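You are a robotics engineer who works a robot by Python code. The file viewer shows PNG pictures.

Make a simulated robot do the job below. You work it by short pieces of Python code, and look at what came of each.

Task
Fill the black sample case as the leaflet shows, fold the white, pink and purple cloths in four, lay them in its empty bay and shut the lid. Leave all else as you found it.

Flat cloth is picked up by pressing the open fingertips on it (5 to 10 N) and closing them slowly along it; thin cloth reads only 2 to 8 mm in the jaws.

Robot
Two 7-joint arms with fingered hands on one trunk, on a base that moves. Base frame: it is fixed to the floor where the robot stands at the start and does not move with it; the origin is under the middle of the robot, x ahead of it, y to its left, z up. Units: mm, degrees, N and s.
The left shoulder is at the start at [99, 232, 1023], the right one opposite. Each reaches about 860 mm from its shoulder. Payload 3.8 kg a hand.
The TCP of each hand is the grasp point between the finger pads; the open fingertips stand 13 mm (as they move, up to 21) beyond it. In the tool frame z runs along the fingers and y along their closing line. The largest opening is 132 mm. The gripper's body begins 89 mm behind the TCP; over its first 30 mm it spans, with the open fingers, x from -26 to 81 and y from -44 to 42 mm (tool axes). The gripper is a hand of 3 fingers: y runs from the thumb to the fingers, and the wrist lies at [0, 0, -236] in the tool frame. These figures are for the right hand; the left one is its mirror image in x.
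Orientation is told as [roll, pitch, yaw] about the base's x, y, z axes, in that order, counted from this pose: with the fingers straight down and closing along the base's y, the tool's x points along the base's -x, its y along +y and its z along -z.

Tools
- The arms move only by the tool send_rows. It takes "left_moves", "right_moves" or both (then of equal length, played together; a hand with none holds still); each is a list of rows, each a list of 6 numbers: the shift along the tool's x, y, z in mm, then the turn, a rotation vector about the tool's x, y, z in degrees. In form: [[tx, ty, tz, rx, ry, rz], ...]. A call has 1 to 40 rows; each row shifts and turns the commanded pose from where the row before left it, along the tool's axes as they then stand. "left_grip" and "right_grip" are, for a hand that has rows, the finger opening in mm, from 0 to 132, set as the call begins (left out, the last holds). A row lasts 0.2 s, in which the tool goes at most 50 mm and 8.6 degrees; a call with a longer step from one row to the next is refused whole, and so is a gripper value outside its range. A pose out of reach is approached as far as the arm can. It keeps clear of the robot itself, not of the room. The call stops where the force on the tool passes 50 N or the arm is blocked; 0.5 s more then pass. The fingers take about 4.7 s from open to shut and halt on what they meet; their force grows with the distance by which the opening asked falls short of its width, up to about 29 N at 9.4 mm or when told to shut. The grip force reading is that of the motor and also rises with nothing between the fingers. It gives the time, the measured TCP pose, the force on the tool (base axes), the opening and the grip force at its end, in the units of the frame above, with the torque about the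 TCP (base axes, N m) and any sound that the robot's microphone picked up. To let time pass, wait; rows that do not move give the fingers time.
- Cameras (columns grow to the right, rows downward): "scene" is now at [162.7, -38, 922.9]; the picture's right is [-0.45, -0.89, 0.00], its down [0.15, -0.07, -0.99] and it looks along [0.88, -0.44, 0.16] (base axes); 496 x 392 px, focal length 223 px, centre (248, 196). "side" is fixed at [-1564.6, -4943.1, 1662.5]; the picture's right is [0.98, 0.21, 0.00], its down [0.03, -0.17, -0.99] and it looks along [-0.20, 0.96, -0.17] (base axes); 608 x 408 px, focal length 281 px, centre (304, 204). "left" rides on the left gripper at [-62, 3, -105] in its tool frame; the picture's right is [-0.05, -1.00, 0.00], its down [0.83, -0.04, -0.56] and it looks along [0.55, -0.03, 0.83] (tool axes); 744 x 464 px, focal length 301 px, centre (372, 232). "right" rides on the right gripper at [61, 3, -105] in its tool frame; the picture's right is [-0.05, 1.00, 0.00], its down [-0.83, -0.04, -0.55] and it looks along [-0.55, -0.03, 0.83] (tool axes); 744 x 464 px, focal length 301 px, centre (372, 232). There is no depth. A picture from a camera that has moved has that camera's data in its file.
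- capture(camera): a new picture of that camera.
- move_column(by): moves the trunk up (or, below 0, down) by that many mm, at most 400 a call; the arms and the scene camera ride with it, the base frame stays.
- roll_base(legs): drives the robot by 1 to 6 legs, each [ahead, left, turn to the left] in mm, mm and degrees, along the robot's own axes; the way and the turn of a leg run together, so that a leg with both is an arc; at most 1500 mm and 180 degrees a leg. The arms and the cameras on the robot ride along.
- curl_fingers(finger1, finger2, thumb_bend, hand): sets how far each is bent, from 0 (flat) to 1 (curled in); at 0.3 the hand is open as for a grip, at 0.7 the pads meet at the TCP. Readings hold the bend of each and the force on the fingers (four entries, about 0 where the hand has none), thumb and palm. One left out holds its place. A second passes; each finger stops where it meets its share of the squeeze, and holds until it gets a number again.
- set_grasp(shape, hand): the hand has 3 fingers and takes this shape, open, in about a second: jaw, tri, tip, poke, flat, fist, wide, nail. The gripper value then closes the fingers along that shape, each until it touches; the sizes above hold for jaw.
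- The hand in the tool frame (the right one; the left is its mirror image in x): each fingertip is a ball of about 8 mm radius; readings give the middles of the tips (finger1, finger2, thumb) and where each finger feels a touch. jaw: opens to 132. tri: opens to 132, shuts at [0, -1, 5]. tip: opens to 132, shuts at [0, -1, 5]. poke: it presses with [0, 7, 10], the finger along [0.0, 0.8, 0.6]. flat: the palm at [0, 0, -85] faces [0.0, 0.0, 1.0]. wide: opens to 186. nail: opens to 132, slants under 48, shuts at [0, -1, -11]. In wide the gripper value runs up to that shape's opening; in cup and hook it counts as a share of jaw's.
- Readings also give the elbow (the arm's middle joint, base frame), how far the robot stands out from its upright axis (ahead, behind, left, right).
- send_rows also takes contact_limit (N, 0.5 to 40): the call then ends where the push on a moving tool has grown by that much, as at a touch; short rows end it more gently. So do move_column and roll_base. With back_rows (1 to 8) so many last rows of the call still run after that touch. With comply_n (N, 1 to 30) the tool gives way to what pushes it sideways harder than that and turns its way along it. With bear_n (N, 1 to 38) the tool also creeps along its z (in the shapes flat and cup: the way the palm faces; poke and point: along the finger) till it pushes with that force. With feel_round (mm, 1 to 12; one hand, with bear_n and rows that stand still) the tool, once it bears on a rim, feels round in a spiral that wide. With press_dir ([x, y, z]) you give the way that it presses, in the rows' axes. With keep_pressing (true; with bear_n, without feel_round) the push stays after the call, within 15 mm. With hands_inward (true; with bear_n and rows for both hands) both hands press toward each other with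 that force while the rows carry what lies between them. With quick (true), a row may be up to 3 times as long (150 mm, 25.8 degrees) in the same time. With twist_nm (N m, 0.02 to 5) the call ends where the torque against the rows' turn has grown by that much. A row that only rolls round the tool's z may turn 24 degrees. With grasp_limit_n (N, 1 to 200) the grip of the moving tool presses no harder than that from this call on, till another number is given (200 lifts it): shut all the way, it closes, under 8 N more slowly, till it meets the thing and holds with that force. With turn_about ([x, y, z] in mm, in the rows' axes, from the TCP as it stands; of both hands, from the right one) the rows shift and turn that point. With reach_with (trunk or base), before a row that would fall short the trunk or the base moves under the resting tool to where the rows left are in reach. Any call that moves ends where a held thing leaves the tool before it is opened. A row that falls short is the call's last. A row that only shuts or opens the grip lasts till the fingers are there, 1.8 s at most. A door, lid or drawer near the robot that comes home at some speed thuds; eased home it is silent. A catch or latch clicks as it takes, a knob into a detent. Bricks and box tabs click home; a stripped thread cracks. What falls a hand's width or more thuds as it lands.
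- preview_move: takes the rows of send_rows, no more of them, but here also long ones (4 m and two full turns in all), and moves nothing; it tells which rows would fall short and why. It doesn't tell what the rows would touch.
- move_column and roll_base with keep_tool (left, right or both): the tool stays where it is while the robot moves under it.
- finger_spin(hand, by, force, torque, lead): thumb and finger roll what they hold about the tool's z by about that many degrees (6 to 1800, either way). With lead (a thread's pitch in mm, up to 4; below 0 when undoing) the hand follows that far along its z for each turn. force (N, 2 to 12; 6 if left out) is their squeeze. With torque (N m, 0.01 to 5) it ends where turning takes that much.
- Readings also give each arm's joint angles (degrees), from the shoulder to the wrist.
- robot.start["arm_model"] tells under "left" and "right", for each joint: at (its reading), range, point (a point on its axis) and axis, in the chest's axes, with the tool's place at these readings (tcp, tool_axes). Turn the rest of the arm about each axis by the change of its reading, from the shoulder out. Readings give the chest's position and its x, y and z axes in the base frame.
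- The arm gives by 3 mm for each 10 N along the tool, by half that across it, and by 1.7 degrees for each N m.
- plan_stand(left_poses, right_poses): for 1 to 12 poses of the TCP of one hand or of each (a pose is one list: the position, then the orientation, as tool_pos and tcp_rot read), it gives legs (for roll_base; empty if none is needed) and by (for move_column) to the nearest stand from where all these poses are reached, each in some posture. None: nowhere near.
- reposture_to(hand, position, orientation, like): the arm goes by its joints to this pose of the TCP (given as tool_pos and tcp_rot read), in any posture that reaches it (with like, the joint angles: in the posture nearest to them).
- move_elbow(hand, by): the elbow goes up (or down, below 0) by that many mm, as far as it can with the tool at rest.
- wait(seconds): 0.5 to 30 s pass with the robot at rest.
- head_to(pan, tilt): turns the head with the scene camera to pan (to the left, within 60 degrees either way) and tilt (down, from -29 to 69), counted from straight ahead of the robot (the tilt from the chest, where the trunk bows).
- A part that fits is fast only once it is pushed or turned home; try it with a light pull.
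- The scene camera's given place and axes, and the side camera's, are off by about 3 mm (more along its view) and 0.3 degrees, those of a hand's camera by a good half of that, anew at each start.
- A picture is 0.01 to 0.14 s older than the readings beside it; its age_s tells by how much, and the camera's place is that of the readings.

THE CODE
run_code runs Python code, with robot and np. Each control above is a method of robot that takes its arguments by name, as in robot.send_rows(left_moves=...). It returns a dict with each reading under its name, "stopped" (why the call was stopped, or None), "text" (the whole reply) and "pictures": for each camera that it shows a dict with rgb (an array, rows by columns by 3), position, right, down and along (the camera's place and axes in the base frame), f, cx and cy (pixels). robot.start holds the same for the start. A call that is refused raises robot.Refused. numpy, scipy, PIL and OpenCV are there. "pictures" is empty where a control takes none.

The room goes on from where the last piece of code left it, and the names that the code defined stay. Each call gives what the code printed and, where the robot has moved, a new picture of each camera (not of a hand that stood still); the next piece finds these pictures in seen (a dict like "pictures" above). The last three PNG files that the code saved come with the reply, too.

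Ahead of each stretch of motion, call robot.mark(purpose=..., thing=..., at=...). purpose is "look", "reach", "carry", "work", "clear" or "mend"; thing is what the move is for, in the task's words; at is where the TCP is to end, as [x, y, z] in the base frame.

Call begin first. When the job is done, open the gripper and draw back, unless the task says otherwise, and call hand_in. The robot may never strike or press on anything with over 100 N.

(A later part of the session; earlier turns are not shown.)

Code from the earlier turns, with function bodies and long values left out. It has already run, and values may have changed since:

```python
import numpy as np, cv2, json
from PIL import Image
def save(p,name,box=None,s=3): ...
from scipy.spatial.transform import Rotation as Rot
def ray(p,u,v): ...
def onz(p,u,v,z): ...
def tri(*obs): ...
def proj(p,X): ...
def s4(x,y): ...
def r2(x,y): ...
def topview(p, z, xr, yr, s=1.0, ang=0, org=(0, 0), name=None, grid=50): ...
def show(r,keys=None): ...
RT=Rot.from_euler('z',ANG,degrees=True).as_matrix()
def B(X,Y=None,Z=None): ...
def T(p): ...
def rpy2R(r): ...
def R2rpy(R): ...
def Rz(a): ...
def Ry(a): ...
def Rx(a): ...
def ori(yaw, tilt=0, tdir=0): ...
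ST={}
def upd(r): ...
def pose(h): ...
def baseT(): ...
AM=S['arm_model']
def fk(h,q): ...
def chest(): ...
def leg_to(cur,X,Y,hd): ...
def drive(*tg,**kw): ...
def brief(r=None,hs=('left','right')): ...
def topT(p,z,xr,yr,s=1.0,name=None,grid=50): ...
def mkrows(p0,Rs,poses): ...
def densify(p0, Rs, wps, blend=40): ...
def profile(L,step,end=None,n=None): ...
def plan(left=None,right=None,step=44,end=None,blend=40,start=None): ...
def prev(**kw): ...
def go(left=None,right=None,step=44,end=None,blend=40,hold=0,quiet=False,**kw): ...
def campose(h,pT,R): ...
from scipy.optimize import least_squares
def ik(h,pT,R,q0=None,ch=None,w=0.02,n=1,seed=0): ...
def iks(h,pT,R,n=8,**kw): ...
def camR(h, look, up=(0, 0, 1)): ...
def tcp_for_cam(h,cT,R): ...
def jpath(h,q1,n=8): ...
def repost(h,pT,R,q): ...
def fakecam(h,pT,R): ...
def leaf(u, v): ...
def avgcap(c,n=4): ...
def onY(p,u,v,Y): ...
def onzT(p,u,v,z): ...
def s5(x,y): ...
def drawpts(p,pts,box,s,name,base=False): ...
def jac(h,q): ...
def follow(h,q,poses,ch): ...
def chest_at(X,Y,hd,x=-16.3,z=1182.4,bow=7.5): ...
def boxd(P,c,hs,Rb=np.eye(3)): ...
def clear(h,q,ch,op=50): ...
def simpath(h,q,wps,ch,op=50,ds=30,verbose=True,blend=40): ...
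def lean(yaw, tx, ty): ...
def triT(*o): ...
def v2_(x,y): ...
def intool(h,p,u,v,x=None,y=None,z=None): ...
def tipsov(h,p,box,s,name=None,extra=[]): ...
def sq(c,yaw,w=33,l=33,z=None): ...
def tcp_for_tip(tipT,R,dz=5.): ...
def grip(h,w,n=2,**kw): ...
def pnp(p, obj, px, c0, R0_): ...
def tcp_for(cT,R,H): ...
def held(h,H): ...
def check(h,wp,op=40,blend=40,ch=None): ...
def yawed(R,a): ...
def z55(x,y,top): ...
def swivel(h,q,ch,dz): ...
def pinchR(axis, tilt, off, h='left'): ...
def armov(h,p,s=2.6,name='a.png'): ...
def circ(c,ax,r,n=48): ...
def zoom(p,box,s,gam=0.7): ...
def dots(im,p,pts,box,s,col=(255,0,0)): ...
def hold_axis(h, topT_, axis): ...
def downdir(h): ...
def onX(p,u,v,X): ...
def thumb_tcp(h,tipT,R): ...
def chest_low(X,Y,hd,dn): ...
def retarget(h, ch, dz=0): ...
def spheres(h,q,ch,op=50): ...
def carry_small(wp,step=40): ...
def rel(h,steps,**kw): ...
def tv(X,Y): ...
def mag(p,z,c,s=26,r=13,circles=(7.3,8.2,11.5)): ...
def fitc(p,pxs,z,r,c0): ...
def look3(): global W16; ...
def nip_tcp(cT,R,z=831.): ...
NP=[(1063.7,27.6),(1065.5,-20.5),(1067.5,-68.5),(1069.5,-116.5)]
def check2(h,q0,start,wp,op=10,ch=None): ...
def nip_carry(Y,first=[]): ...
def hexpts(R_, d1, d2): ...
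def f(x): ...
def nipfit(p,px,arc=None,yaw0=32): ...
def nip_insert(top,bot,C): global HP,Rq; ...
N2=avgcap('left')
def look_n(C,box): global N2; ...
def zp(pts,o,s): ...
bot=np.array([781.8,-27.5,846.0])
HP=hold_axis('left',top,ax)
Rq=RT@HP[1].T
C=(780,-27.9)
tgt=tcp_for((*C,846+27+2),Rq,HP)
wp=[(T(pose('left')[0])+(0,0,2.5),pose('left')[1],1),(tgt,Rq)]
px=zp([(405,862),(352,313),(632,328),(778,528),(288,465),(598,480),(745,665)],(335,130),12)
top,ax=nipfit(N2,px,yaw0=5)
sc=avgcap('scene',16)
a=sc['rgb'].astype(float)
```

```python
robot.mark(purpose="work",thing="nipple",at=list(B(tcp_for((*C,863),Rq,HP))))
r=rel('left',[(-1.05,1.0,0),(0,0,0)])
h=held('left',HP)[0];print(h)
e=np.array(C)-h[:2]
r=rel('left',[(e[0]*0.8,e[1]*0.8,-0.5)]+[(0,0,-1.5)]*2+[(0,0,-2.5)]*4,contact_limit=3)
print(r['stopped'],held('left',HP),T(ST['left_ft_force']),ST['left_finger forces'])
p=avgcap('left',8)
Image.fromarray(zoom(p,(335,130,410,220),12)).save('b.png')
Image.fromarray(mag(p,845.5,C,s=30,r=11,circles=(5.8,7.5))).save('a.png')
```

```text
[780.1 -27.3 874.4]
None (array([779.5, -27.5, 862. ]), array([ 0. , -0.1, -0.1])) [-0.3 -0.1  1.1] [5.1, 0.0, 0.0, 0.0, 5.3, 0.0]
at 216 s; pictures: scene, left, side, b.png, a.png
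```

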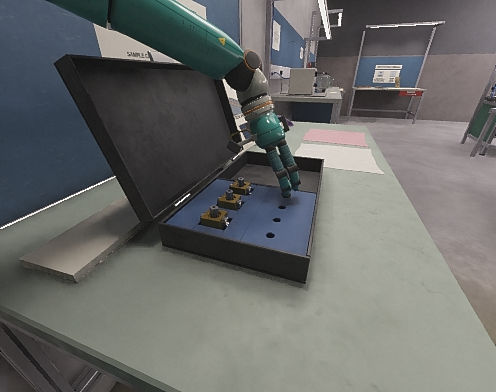

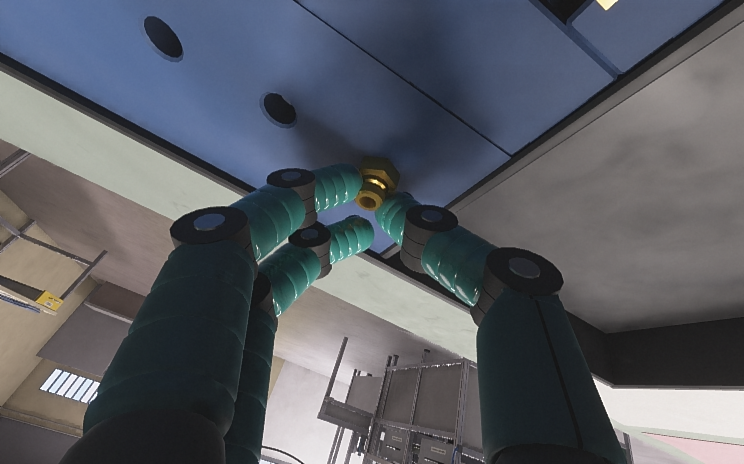

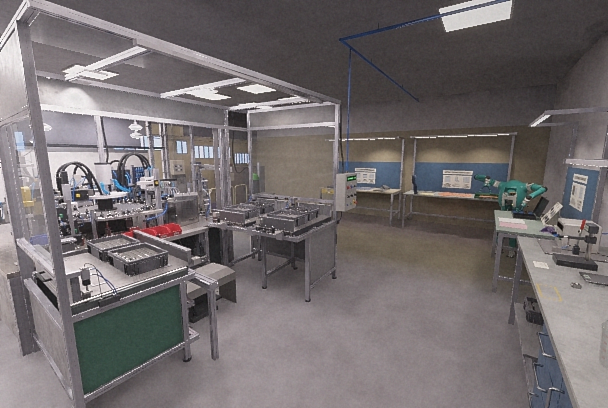

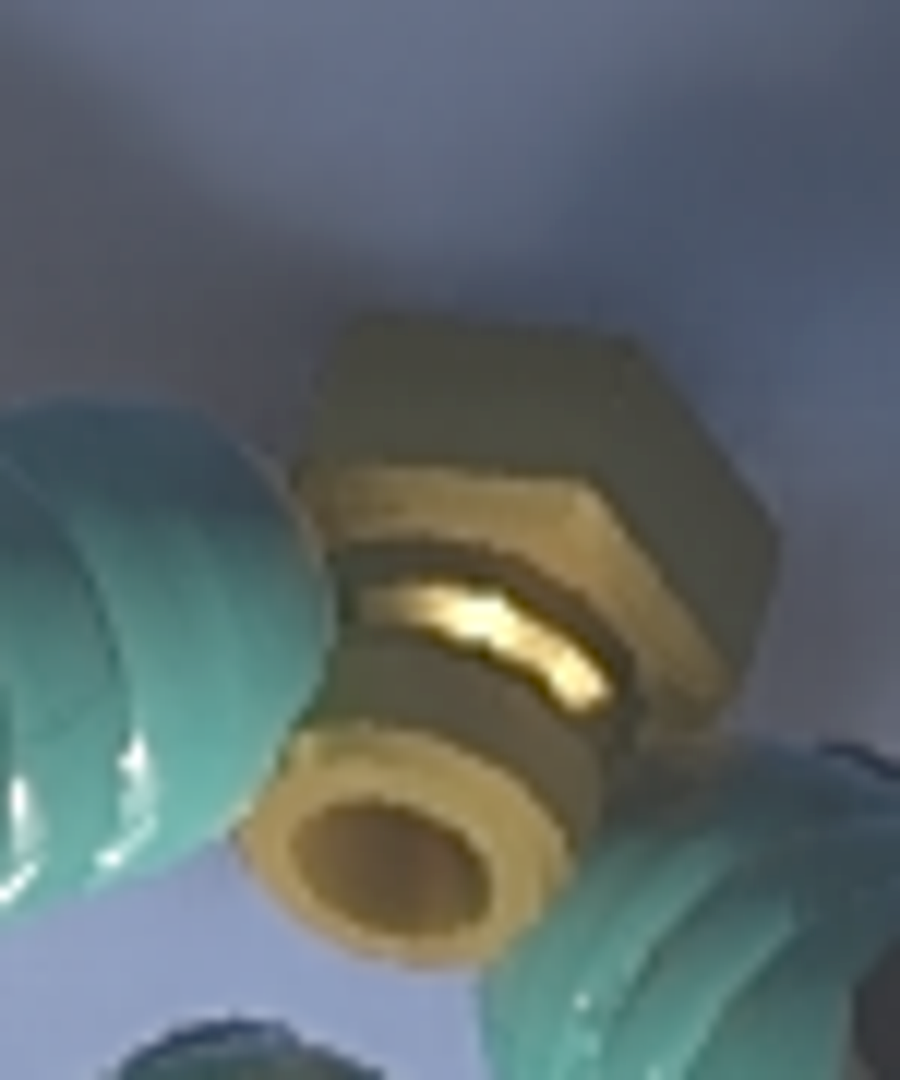

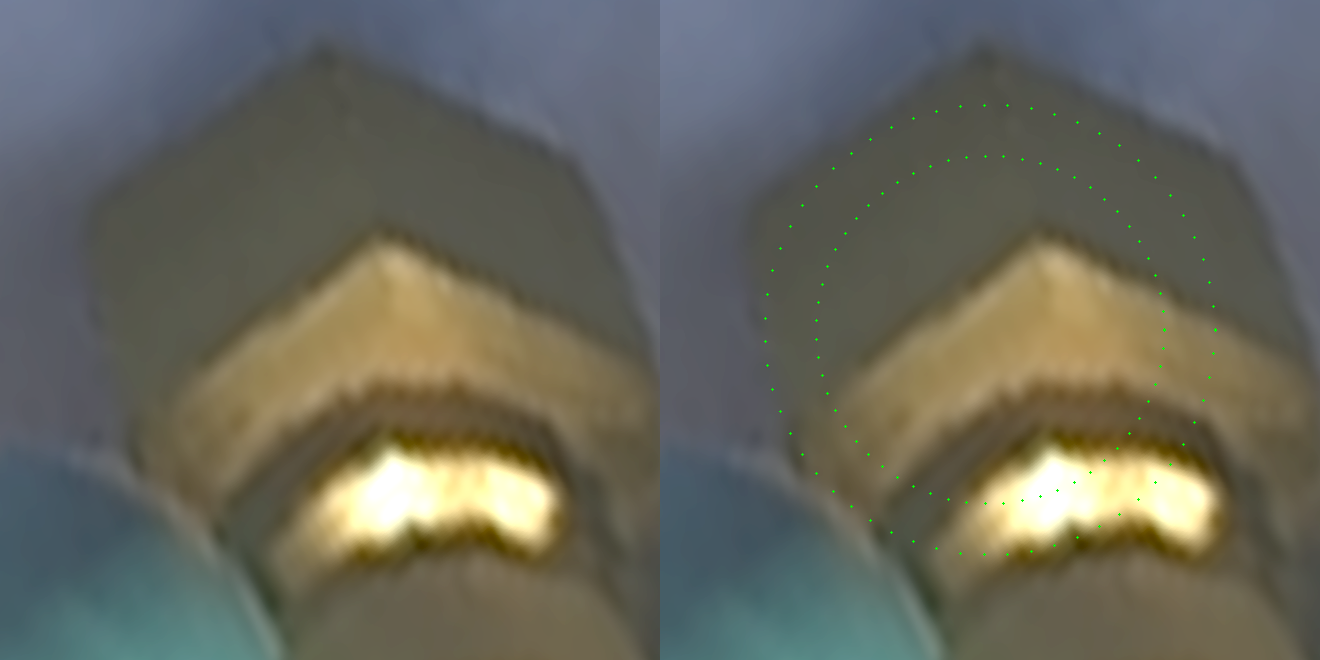

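```python
px=zp([(397,868),(348,312),(630,337),(780,535),(285,470),(588,484),(745,672)],(335,130),12)
px=[(a+0.5,b+0.5) for a,b in px]
def hexm(r,z1,z2): 
    return [(0,0,0)]+[(r*np.cos(np.radians(a)),r*np.sin(np.radians(a)),-z) for z in (z1,z2) for a in (30,-30,-90)]
def f(x):
    r,z1,z2,yaw,cx,cy=x
    return np.r_[np.concatenate([proj(p,B(np.array([cx,cy,845.5+z1])+Rz(yaw)@np.array(o)))-np.array(u) for o,u in zip(hexm(r,z1,z2),px)])]
o=least_squares(f,[9.9,17,9,30,780,-27.9]);print(o.x,np.abs(o.fun).max(),T(pose('left')[0]))
print(nipfit(p,px,yaw0=30))
PS=p
```

```text
[  9.6  16.8   9.7  37.4 780.1 -28.7] 1.1742323125461098 [776.1 -33.2 864.1]
top [778.9 -29.3 860.9] axis deg [ 2.1 -2.7] res 1.4782629374816452
(array([778.9, -29.3, 860.9]), array([ 0., -0.,  1.]))
at 216 s; pictures: none, as the robot has not moved
```

```python
tp,tR=pose('left')
tips=np.array(ST['left_fingertips']);print(tips,ST['left_touch'])
mid=T(tp+tR@((tips[0]+tips[2])/2));print('tipmid',mid)
tm=T(tp+tR@((np.array(ST['left_touch'][0])+np.array(ST['left_touch'][2]))/2));print('touchmid',tm)
HEX=hexm(9.6,16.8,9.5)
Rn=pinchR(122,20,25.4);Rh=yawed(Rn,-30)
def nip_fetch(c):
    gn=nip_tcp(c,Rn,832);p0=T(pose('left')[0])
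    wp=[(p0+(0,0,28),pose('left')[1],12),((800,max(150,p0[1]+40),905),Rh,50),((870,228,897),Rh,60),((1085,228,890),Rn,60),((1095,110,878),Rn,50),(gn+(9,5,30),Rn)]
    return gn,wp
gn,wp=nip_fetch(NP[1]);print(gn,NP)
print(check('left',wp,22))
```

```text
[[-12.2  11.8   5.7]
 [ 11.3   5.2   3.7]
 [ -0.1 -10.4   5.6]] [[-9.4, 7.2, 6.5], None, [-3.5, -4.4, 6.0]]
tipmid [778.3 -29.3 857. ]
touchmid [778.  -28.5 856.5]
[1063.5  -24.3  838.1] [(1063.7, 27.6), (1065.5, -20.5), (1067.5, -68.5), (1069.5, -116.5)]
check: least (12, 'lid', 'fing') at [1073.  -19.  868.] end (12, 'lid', 'fing') margin 0 err 0.3 q [  96.   94. -128.   84.  -41.   38.   56.]
12
at 216 s; pictures: none, as the robot has not moved
```

```python
def trace(h,wp,op=40,blend=40,ch=None,n=4):
    ch=ch or chest();p0,Q=pose(h);f,L=densify(p0,Q,wp,blend);us=np.linspace(0,L,int(L/15)+2)[1:]
    o=follow(h,ST[h+'_joint angles'],[f(u) for u in us],ch)
    for i in list(range(0,len(us),n))+[len(us)-1]: print(T(f(us[i])[0]).round(),o[i][0].round(),'%.1f'%o[i][1],clear(h,o[i][0],ch,op))
print(np.array(AM['left']['range']).T)
trace('left',wp,22)
```

```text
[[ -66.  -23. -147.    2. -164. -115. -172.]
 [ 170.  147.  147.  144.  164.  115.  172.]]
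[776. -33. 879.] [ 83.  65. -92.  76. -55.  53.  61.] 0.2 (41, 'lid', 'fore')
[782.  12. 895.] [ 87.  73. -96.  92. -61.  48.  72.] 0.0 (54, 'lid', 'fore')
[790.  71. 899.] [  91.   79. -100.  108.  -72.   43.   86.] 0.0 (62, 'lid', 'fore')
[800. 128. 903.] [  94.   84. -104.  123.  -84.   42.  101.] 0.0 (67, 'lid', 'fore')
[826. 178. 902.] [  93.   91. -106.  134.  -94.   41.  108.] 0.0 (69, 'lid', 'fore')
[868. 215. 898.] [  91.  101. -109.  142.  -98.   40.  106.] 0.0 (41, 'post', 'upper')
[922. 228. 895.] [  98.  113. -123.  144. -100.   39.  102.] 0.0 (18, 'post', 'upper')
[981. 228. 893.] [  96.  125. -124.  142.  -95.   39.   92.] 0.0 (40, 'lid', 'fing')
[1039.  227.  891.] [  94.  134. -124.  137.  -88.   40.   83.] 0.0 (64, 'wall', 'upper')
[1078.  206.  888.] [  94.  135. -125.  130.  -83.   40.   80.] 0.2 (58, 'post', 'fore')
[1091.  155.  883.] [  98.  127. -127.  120.  -75.   39.   75.] 0.0 (33, 'post', 'fore')
[1091.   97.  877.] [ 101.  116. -130.  109.  -66.   37.   70.] 0.0 (21, 'post', 'fore')
[1083.   39.  873.] [ 101.  105. -132.   98.  -53.   36.   64.] 0.0 (20, 'lid', 'fing')
[1073.  -19.  868.] [  96.   94. -128.   84.  -41.   38.   56.] 0.0 (12, 'lid', 'fing')
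[1073.  -19.  868.] [  96.   94. -128.   84.  -41.   38.   56.] 0.0 (12, 'lid', 'fing')
at 216 s; pictures: none, as the robot has not moved
```

```python
def nip_fetch(c):
    gn=nip_tcp(c,Rn,832);p0=T(pose('left')[0])
    wp=[(p0+(0,0,28),pose('left')[1],12),((800,max(140,p0[1]+30),905),Rh,50),((875,214,895),Rh,60),((1085,218,888),Rn,60),((1095,110,878),Rn,50),(gn+(9,5,30),Rn)]
    return gn,wp
def nip_leave(c):
    gn,wp=nip_fetch(c)
    if check('left',wp,22)<8: print('no');return
    robot.mark(purpose="clear",thing="nipple",at=list(B(wp[0][0])))
    r=upd(robot.send_rows(left_moves=[[0.]*6]*2,left_grip=22))
    gn,wp=nip_fetch(c)
    robot.mark(purpose="reach",thing="nipple",at=list(B(wp[-1][0])))
    r=go(left=wp,end=15)
    p=avgcap('left',6)
    return gn,p
gn,p=nip_leave(NP[1])
im=topT(p,834.3,(NP[1][0]-20,NP[1][0]+20),(NP[1][1]-20,NP[1][1]+20),20,'a.png',5)
```

```text
check: least (12, 'lid', 'fing') at [1073.  -19.  868.] end (12, 'lid', 'fing') margin 2 err 0.3 q [  88.   95. -118.   85.  -46.   40.   59.]
t 221.6 stopped None [("left joints allow a turn about the tool's z of", [240.0, -120.0]), ('stops so far', 1)]
left T [1072.3  -18.4  867. ] rpyT [ 9.  18.  58.8] F [-0.5  0.   0. ] open 21.7 gf 0.1 ff [0.0, 0.0, 0.0, 0.1, 0.0, 0.1] q [88.3, 95.4, -118.2, 84.6, -45.7, 39.5, 58.9] elb [1184.1  265.3 1259.9]
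at 222 s; pictures: scene, left, side, a.png
```

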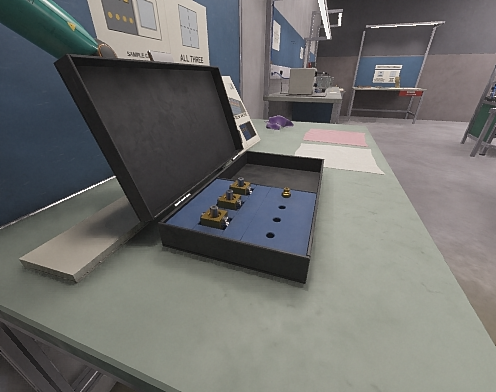

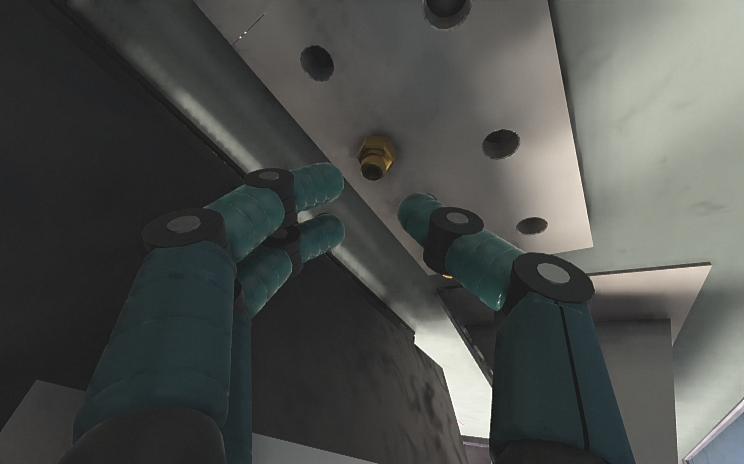

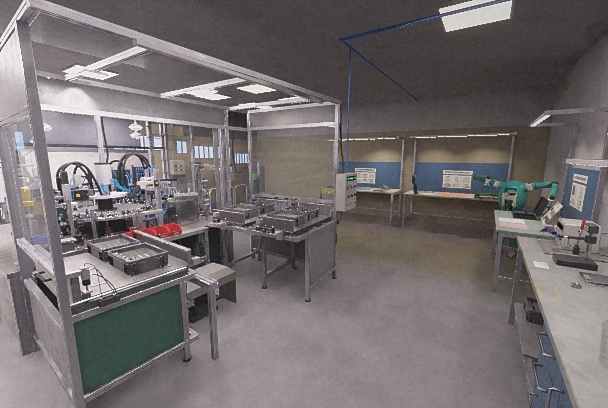

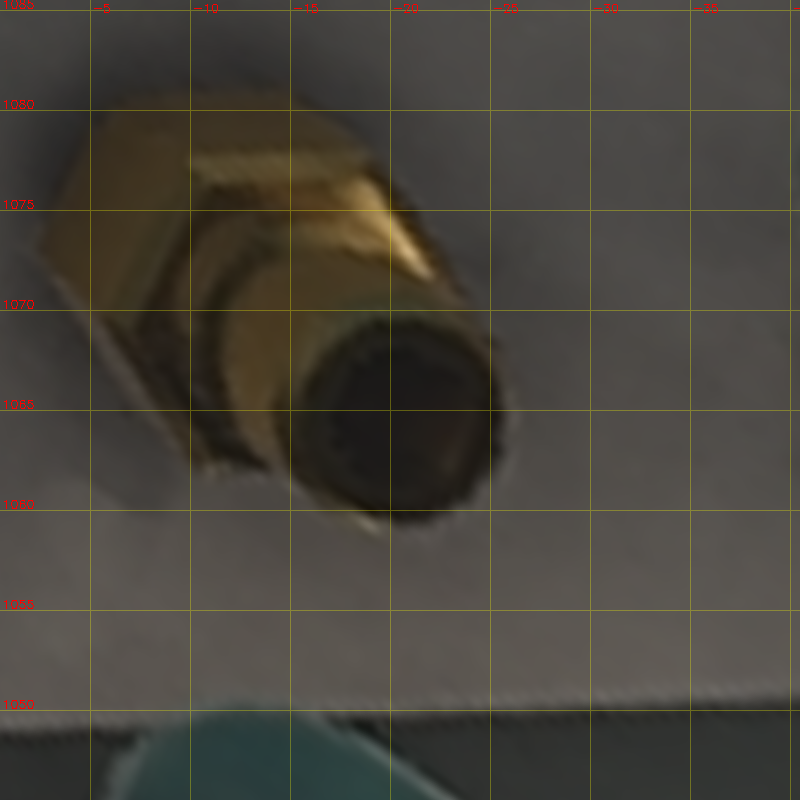

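```python
def nip_pick(c):
    c=np.array(c)+0.8*np.array([np.cos(np.radians(32)),np.sin(np.radians(32))])
    gn=nip_tcp(c,Rn,832)
    wp=[(gn+(1,0.5,12),Rn,6),(gn,Rn)]
    if check('left',wp,22)<5: print('no');return
    robot.mark(purpose="reach",thing="nipple",at=list(B(gn)))
    r=go(left=wp,step=12,end=5,contact_limit=6,quiet=True);print(r['stopped'],T(pose('left')[0])-gn)
    if r['stopped']: return
    r=upd(robot.send_rows(left_moves=[[0,-0.65,0,0,0,0]]*2+[[0.]*6]*4,left_grip=0,grasp_limit_n=8));brief(r,['left'])
    print(ST['left_fingertips'],ST['left_touch'])
    return gn
gn=nip_pick((1064.5,-20.75))
p=avgcap('left',6);Image.fromarray(zoom(p,(320,120,430,230),7)).save('b.png')
```

```text
check: least (10, 'lid', 'fing') at [1064.  -24.  848.] end (12, 'lid', 'fing') margin 29 err 0.2 q [  84.   91. -118.   82.  -43.   36.   57.]
None [-0.1 -0.5 -0.1]
t 225.6 stopped None [('left_mean force', [-0.59, -0.05, 2.08]), ('left_touch', [[-10.0, 8.2, 7.3], None, [-2.8, -3.7, 4.8]]), ('right_mean force', [-0.36, -0.2, -0.38]), ("left joints allow a turn about the tool's z of", [240.0, -130.0]), ('stops so far', 1)]
left T [1064.   -24.9  838.3] rpyT [ 9.  18.  58.8] F [-0.6 -0.3  2.2] open 1.6 gf 8.1 ff [7.1, 0.2, 0.1, 0.0, 7.2, 0.0] q [83.8, 91.2, -117.2, 81.8, -42.7, 36.2, 56.9] elb [1173.4  249.2 1244.8]
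[[-12.2, 13.2, 5.9], [12.4, 3.0, 3.1], [-0.1, -9.3, 4.3]] [[-10.0, 8.2, 7.3], None, [-2.8, -3.7, 4.8]]
at 226 s; pictures: scene, left, side, b.png
```

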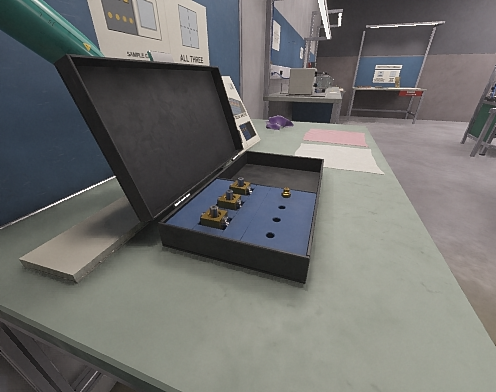

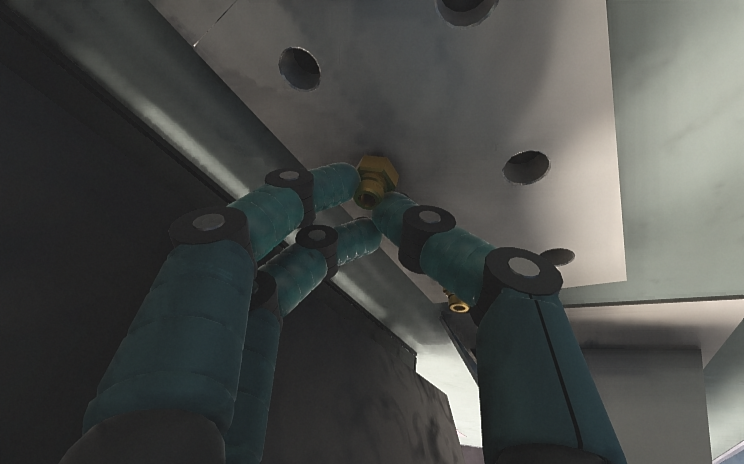

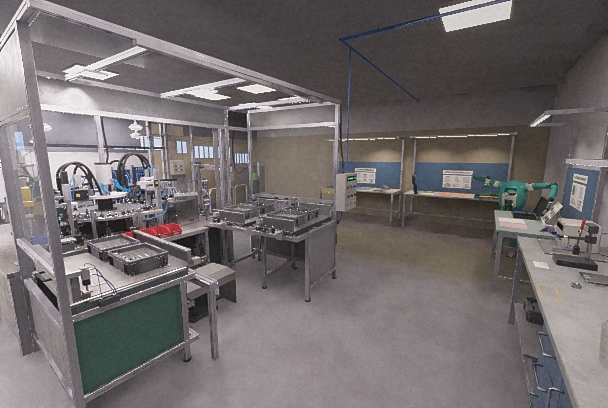

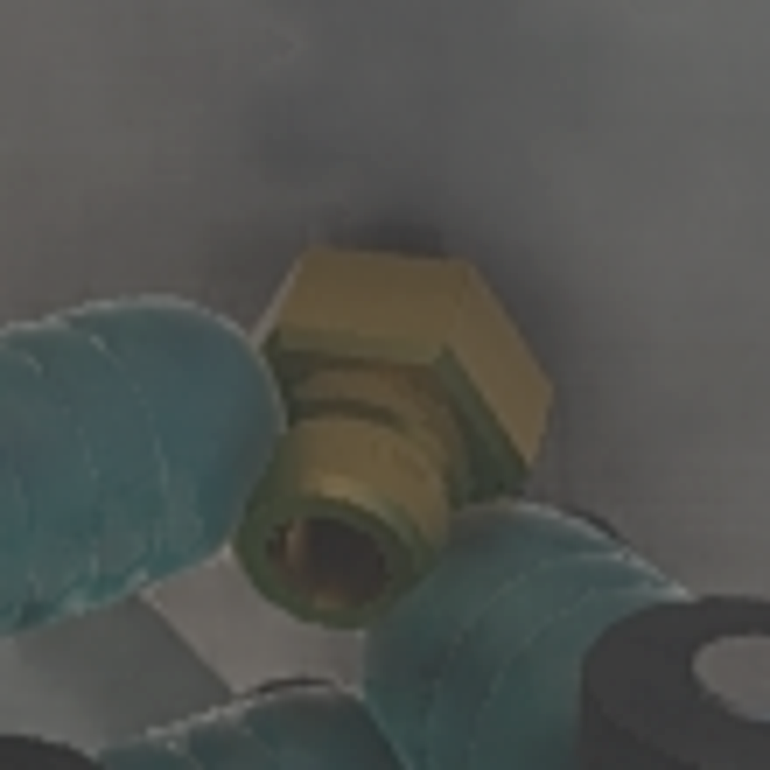

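```python
def nipfit2(p,px,z0,yaw0=32,w=3):
    tp=T(pose('left')[0])
    def f(x):
        Rr=Rot.from_rotvec([x[3],x[4],0]).as_matrix()@Rz(x[5])
        return np.r_[np.concatenate([proj(p,B(x[:3]+Rr@np.array(o)))-np.array(u) for o,u in zip(HEX,px)]),(x[2]-z0)*w]
    o=least_squares(f,[tp[0]+4,tp[1]+3,z0,0,0,yaw0]);x=o.x;ax=Rot.from_rotvec([x[3],x[4],0]).as_matrix()[:,2]
    print('top',x[:3],'axis deg',np.degrees(ax[:2]),'res',np.abs(o.fun).max(),'bot',x[:3]-27*ax)
    return x[:3],ax
def zq(pts,o,s): return [(o[0]+x/s,o[1]+y/s) for x,y in pts]
top,ax=nipfit2(p,zq([(328,563),(312,246),(468,262),(555,392),(263,338),(445,348),(530,470)],(320,120),7),834.3,60)
HP=hold_axis('left',top,np.array([0,0,1.]))
def nip_carry(Y):
    p0=T(pose('left')[0])
    Rq=Rh
    return [(p0+(0,0,14),Rn,4),(p0+(8,6,32),Rn,15),((1090,115,880),Rn,50),((1075,218,890),Rh,60),((865,216,895),Rh,60),((790,max(150,Y+50),897),Rh,40),(tcp_for((780,Y+14,886),Rh,HP),Rh,10),(tcp_for((780,Y,878),Rh,HP),Rh)]
wp=nip_carry(17.2)
if check('left',wp,4)>8:
    robot.mark(purpose="carry",thing="nipple",at=list(B(wp[-1][0])))
    go(left=wp[:2],step=8,quiet=True)
    r=go(left=wp[2:],end=10)
    print(held('left',HP))
    p=avgcap('left',8);Image.fromarray(zoom(p,(335,120,410,220),12)).save('b.png')
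    sc=avgcap('scene',16);Image.fromarray(zoom(sc,(267,188,297,218),26,0.7)).save('c.png')
```

```text
top [1063.7  -19.9  834.4] axis deg [-6.3  1. ] res 1.8235637918214707 bot [1066.7  -20.4  807.6]
check: least (13, 'lid', 'fing') at [1065.  -24.  853.] end (67, 'lid', 'fore') margin 3 err 0.2 q [  91.   70. -102.   94.  -68.   45.   79.]
t 231.6 stopped None [('left_touch', [[-9.6, 6.2, 5.6], None, [-4.2, -4.7, 4.5]]), ("left joints allow a turn about the tool's z of", [250.0, -120.0]), ('stops so far', 1)]
left T [777.   11.3 881.9] rpyT [ 8.6 18.1 28.9] F [-0.4  0.1 -0.7] open 0.6 gf 7.9 ff [7.0, 0.1, 0.1, 0.1, 7.2, 0.0] q [90.7, 70.0, -101.8, 93.5, -68.2, 45.2, 79.4] elb [1072.6  174.6 1238.1]
(array([779.2,  15.8, 878. ]), array([ -0.3,  -0.3, -29.8]))
at 232 s; pictures: scene, left, side, b.png, c.png
```

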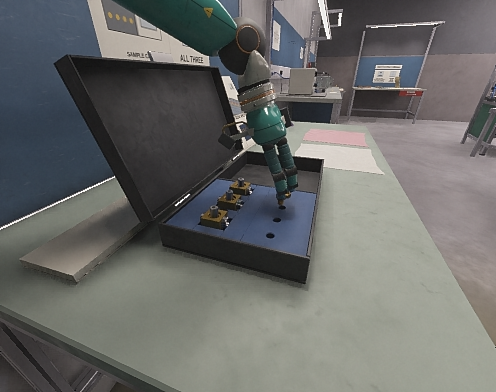

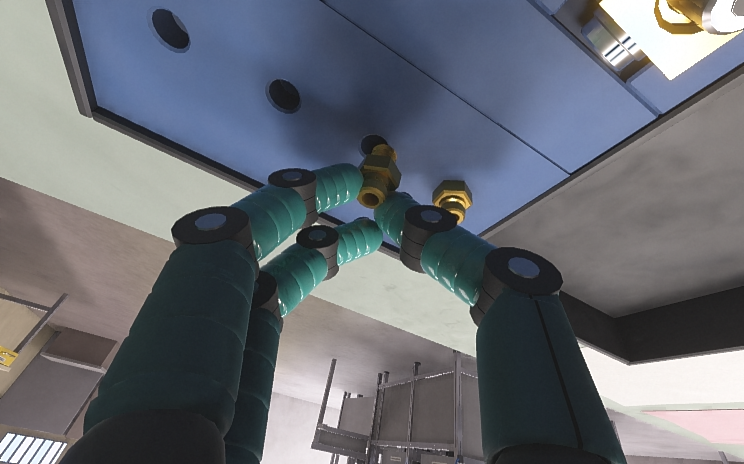

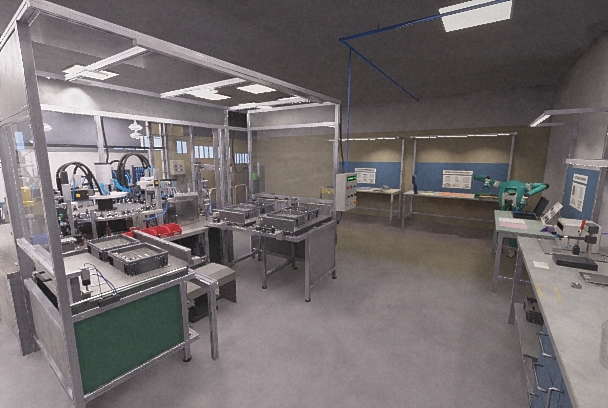

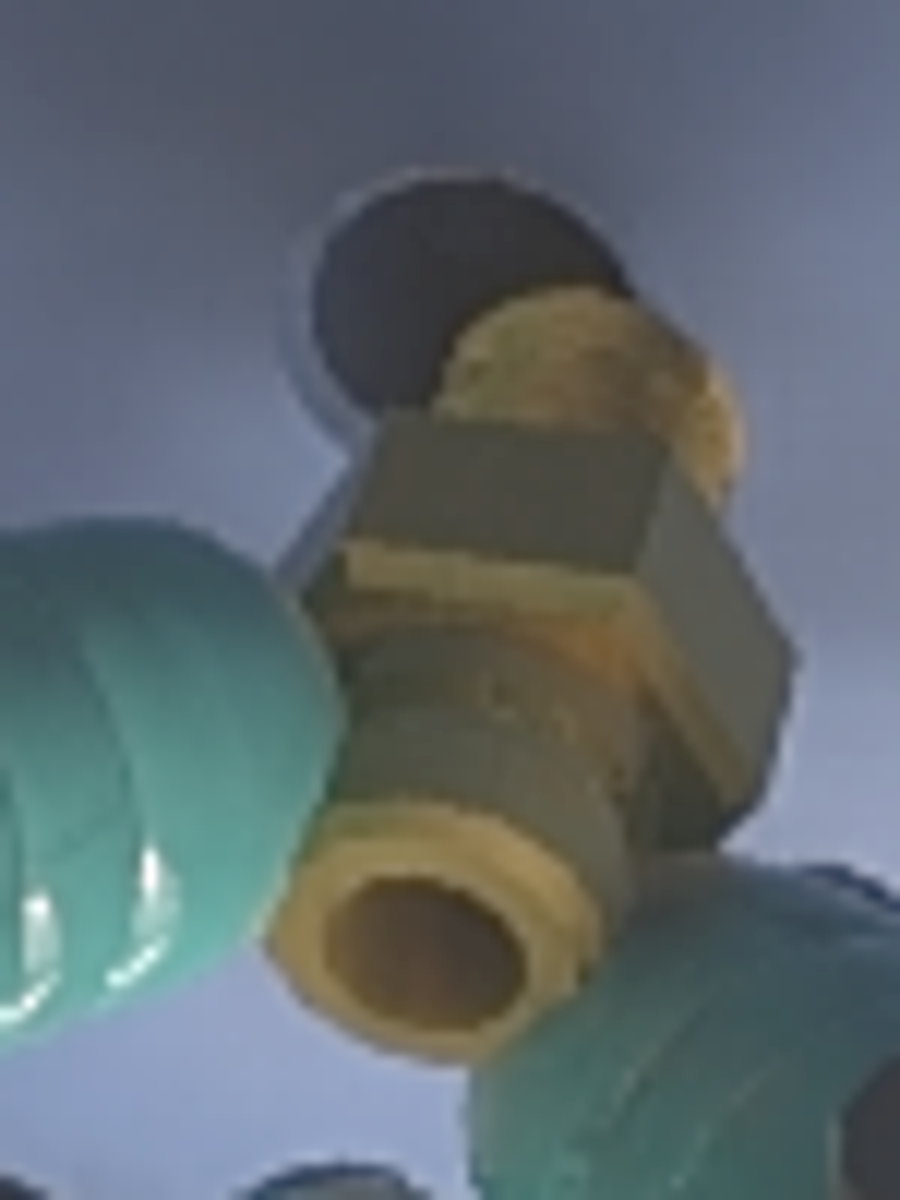

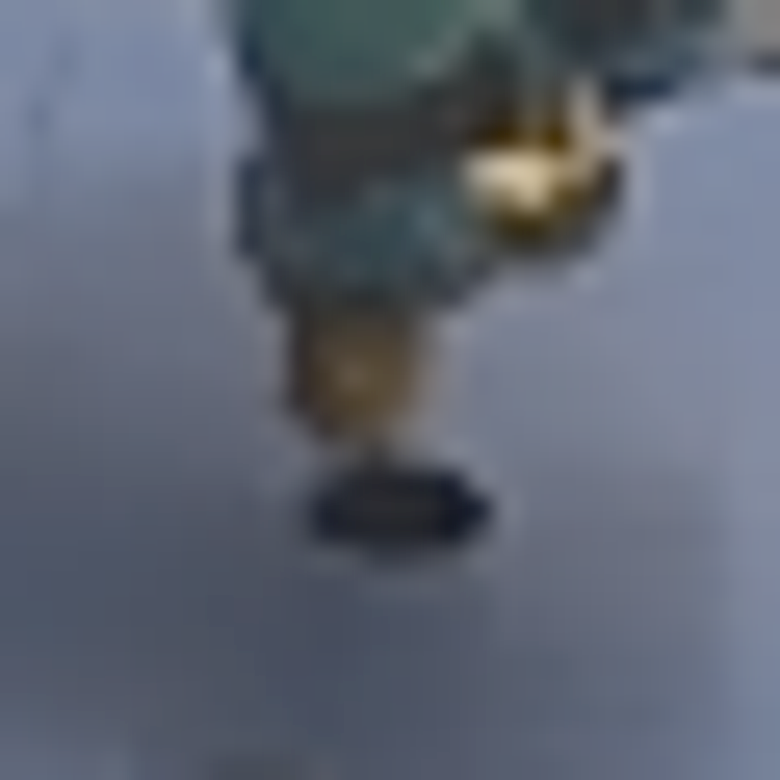

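```python
px=zq([(427,950),(385,412),(668,437),(798,660),(343,540),(637,578),(745,805)],(335,120),12)
for z0 in (877,878,879): top,ax=nipfit2(p,px,z0,30)
C=(780,17.2)
Image.fromarray(mag(p,845.5,C,s=30,r=11,circles=(6.5,7.5))).save('a.png')
Image.fromarray(mag(p,851,C,s=30,r=11,circles=(5.4,6.0))).save('b.png')
a=sc['rgb'].astype(float)
print(a[198:210,275:289].mean(2).round().astype(int))
print(proj(sc,B(np.array([780,17.2,846.]))),proj(sc,B(np.array([780,17.2,855.]))),proj(sc,B(np.array([781,17.2,855.]))),proj(sc,B(np.array([780,16.2,855.]))))
```

```text
top [780.6  14.8 877.1] axis deg [-1.4  2.7] res 0.9431999823468118 bot [781.2  13.5 850.1]
top [781.4  15.1 878. ] axis deg [-0.8  2.7] res 1.009593436187572 bot [781.8  13.9 851.1]
top [782.2  15.4 879. ] axis deg [-0.2  2.6] res 1.1511387677155653 bot [782.4  14.2 852. ]
[[ 89  76  33  34  33  39  35  39  33  46  43  73  75  80]
 [ 83  86  41  24  28  25  24  33  40  46  87 108 105 104]
 [ 80  83  81  27  27  31  32  34  66 105 103 100 101 102]
 [ 80  79  79  25  34  38  37  42  70  98  97  98  99 100]
 [ 77  78  76  27  30  50  44  48  81  96  91  95  96  98]
 [ 72  74  63  28  31  35  42  56  85  93  92  94  96  97]
 [ 70  71  75  57  30  39  47  73  93  94  93  92  93  95]
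 [ 68  68  70  75  56  47  34  58  76  96  95  91  90  90]
 [ 62  63  71  63  42  24  19  19  21  27  86  89  86  85]
 [ 59  56  60  47  20  20  21  21  19  13  25  89  84  84]
 [ 55  55  55  46  23  19  19  19  17  15  46  82  78  79]
 [ 54  53  53  52  55  50  37  37  44  53  75  77  76  77]]
[279.2 208.4] [279.5 204.4] [279.  204.3] [279.6 204.1]
at 232 s; pictures: a.png, b.png
```

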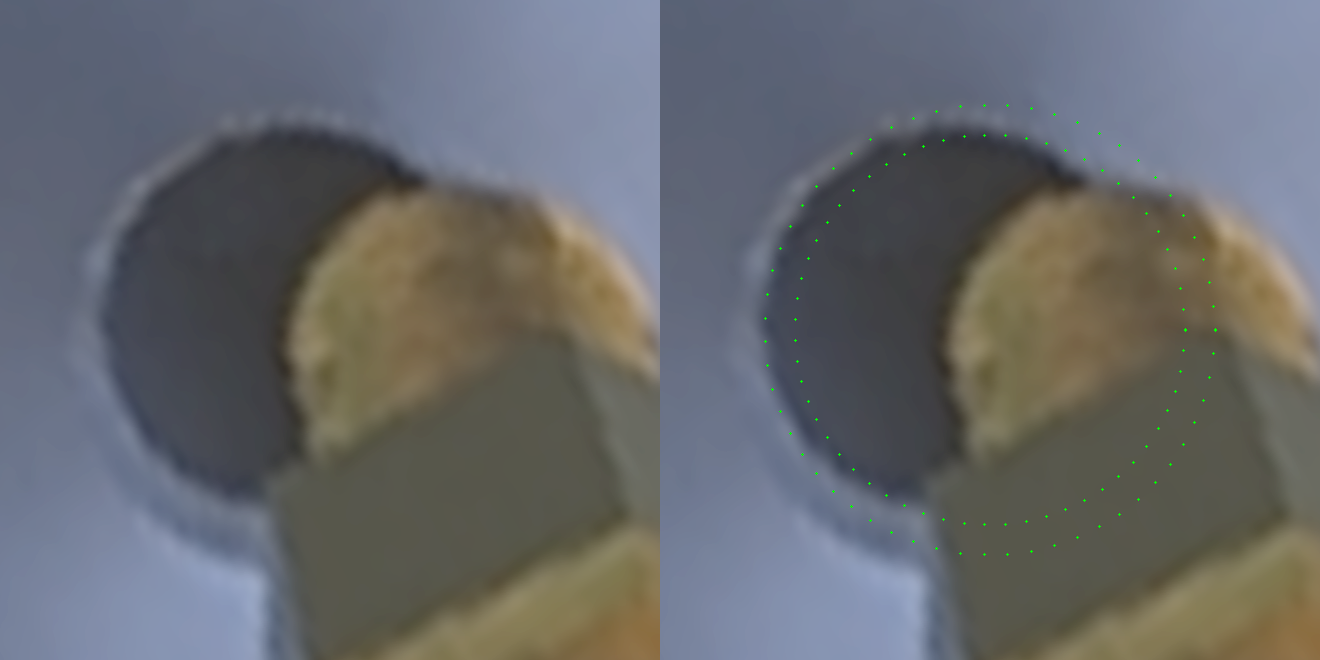

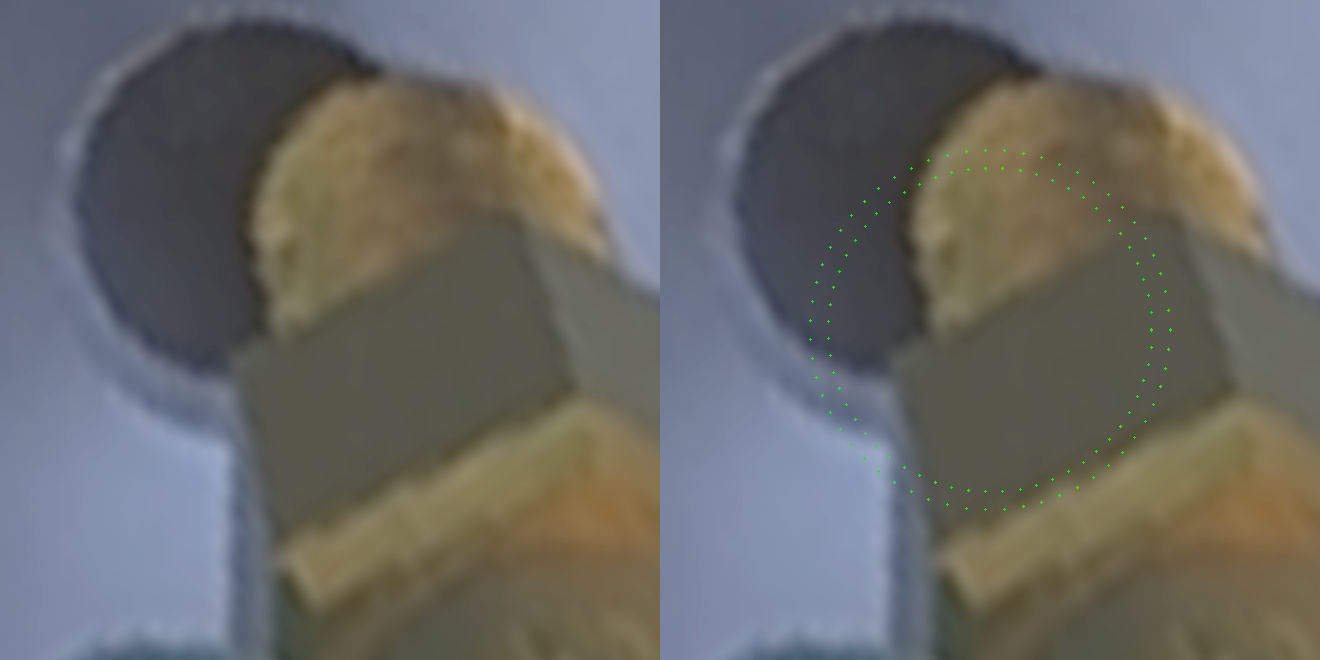

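```python
def nip_hover(top,bot,C,h=1.8):
    global HP,Rq
    top=np.array(top,float);bot=np.array(bot,float);ax=(top-bot)/np.linalg.norm(top-bot)
    HP=hold_axis('left',bot+27*ax,ax);Rq=RT@HP[1].T
    tgt=tcp_for((*C,845.5+27+h),Rq,HP)
    robot.mark(purpose="work",thing="nipple",at=list(B(tcp_for((*C,862),Rq,HP))))
    go(left=[(tgt,Rq)],step=3,quiet=True)
    print(held('left',HP),T(ST['left_ft_force']))
    return nip_look(C)
def nip_look(C):
    global sc,p
    p=avgcap('left',8);sc=avgcap('scene',16)
    u,v=(proj(sc,B(np.array([*C,846.])))+np.array([3,-0.8])).astype(int)
    Image.fromarray(zoom(sc,(u-12,v-15,u+12,v+7),30,0.7)).save('c.png')
    print('cols from',u-7,'rows from',v-7);print(sc['rgb'].astype(float)[v-7:v+3,u-7:u+7].mean(2).round().astype(int))
    Image.fromarray(mag(p,845.5,C,s=30,r=11,circles=(5.4,7.5))).save('a.png')
    print('cam',T(p['position'])-np.array([*C,845.5]))
C=(779.5,18.15)
nip_hover((781.4,15.1,878),(783.5,14.1,851),C)
```

```text
(array([779.7,  18.3, 873.4]), array([ 0.1,  0.2, -0. ])) [-0.  -0.2 -0.8]
cols from 275 rows from 200
[[ 78  79  39  33  34  32  36  44  47  39  37  44 114 104]
 [ 77  82  59  28  29  39  34  34  32  30  40  44 110 103]
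 [ 74  77  82  39  22  24  25  32  33  41  71  98 107 102]
 [ 71  72  71  65  37  36  34  23  33  91  90  91 101 101]
 [ 68  71  68  80  33  38  50  34  50 123  83  87  97 100]
 [ 65  66  67  72  37  24  55  35  47 146  77  85  91  93]
 [ 62  65  73  21  28  33  56  34  64 146  70  84  86  87]
 [ 59  59  55  21  21  29  46  44  58  98  25  85  82  84]
 [ 57  57  59  50  22  16  14  19  10  16  46  84  79  81]
 [ 55  55  56  53  52  47  34  35  40  48  70  77  75  77]]
cam [ 87.4  26.1 105.7]
at 234 s; pictures: scene, left, side, c.png, a.png
```

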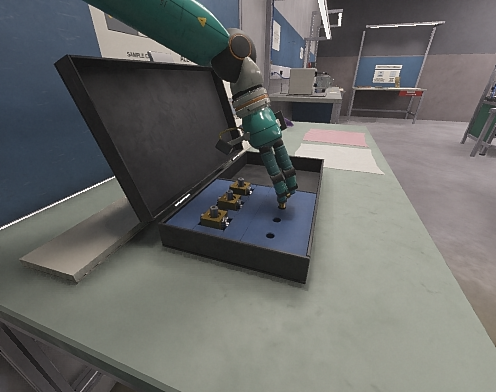

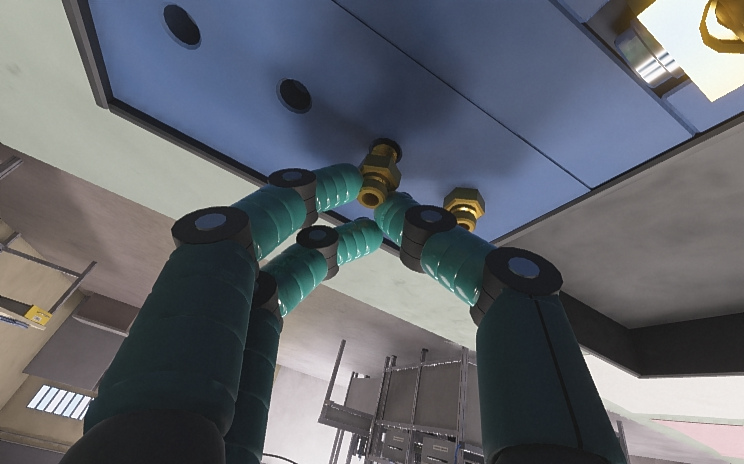

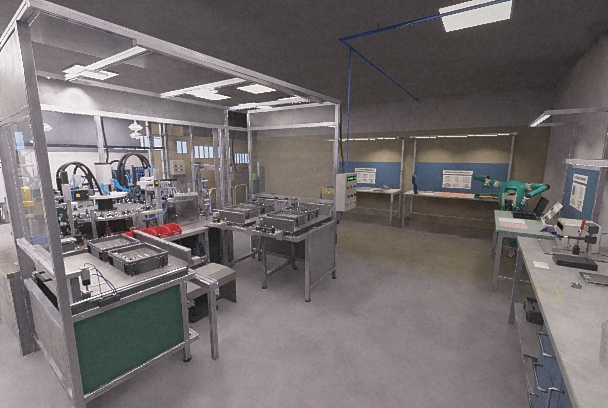

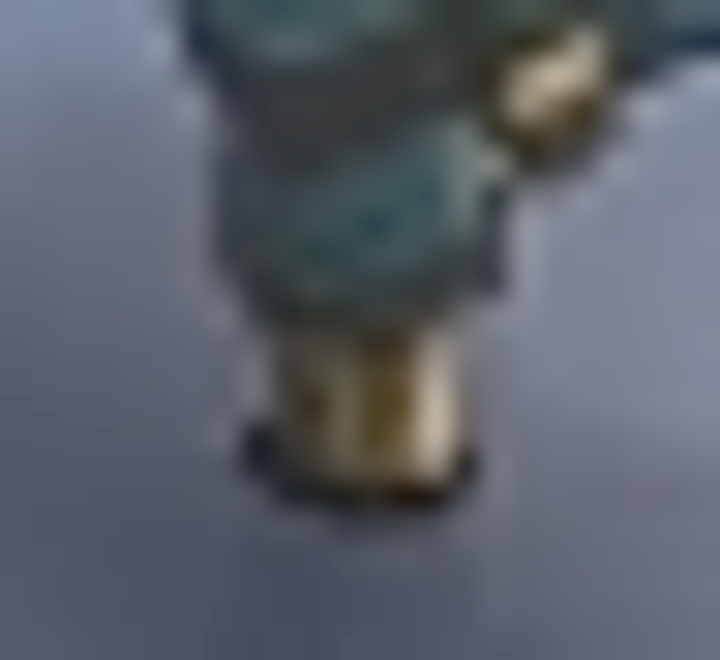

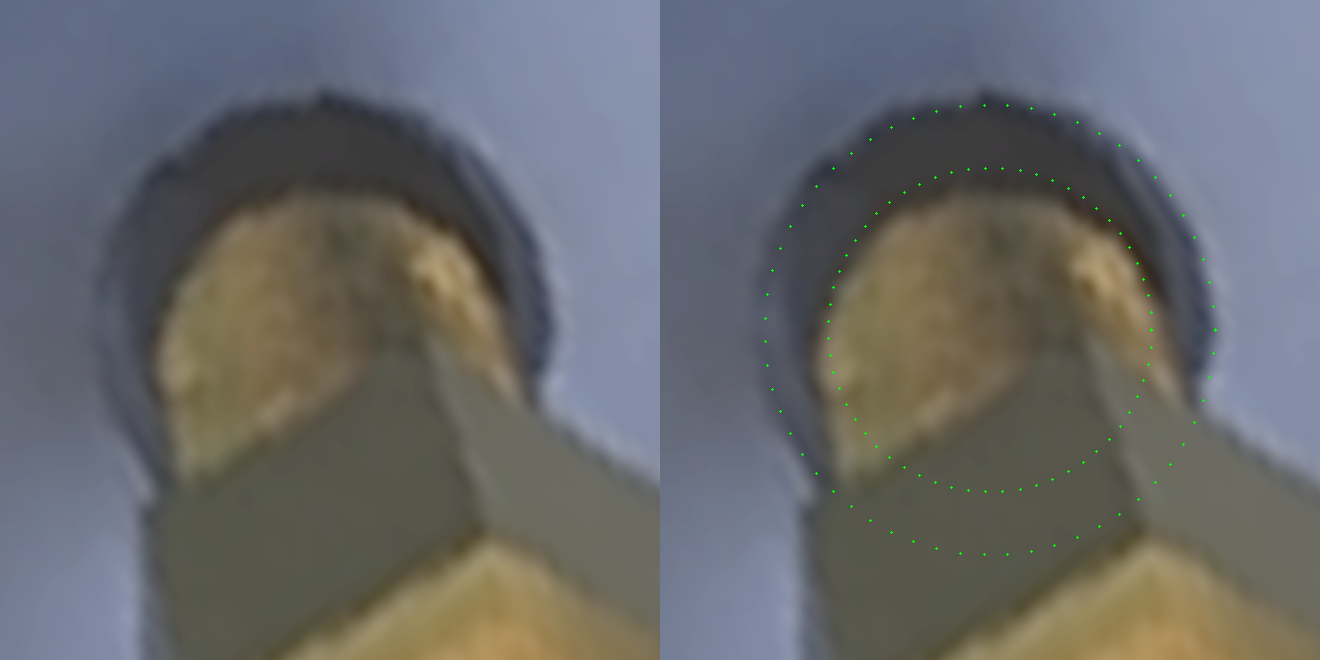

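```python
def nip_down(e=(0,0)):
    h=held('left',HP)[0];D=h[2]-861.3
    st=[(e[0],e[1],0)]*(1 if np.hypot(*e)>0.05 else 0)+[(0,0,-1.5)]*2+[(0,0,-(D-3)/4)]*4
    r=rel('left',st,contact_limit=3)
    print(r['stopped'],held('left',HP),T(ST['left_ft_force']),ST['left_finger forces'])
    p=avgcap('left',8)
    Image.fromarray(mag(p,845.5,C,s=24,r=14,circles=(7.5,9.6))).save('a.png')
nip_down()
```

```text
None (array([779.9,  17.9, 861.6]), array([ 0.1,  0.2, -0. ])) [0.2 0.1 0.3] [7.0, 0.1, 0.1, 0.0, 7.2, 0.1]
at 236 s; pictures: scene, left, side, a.png
```

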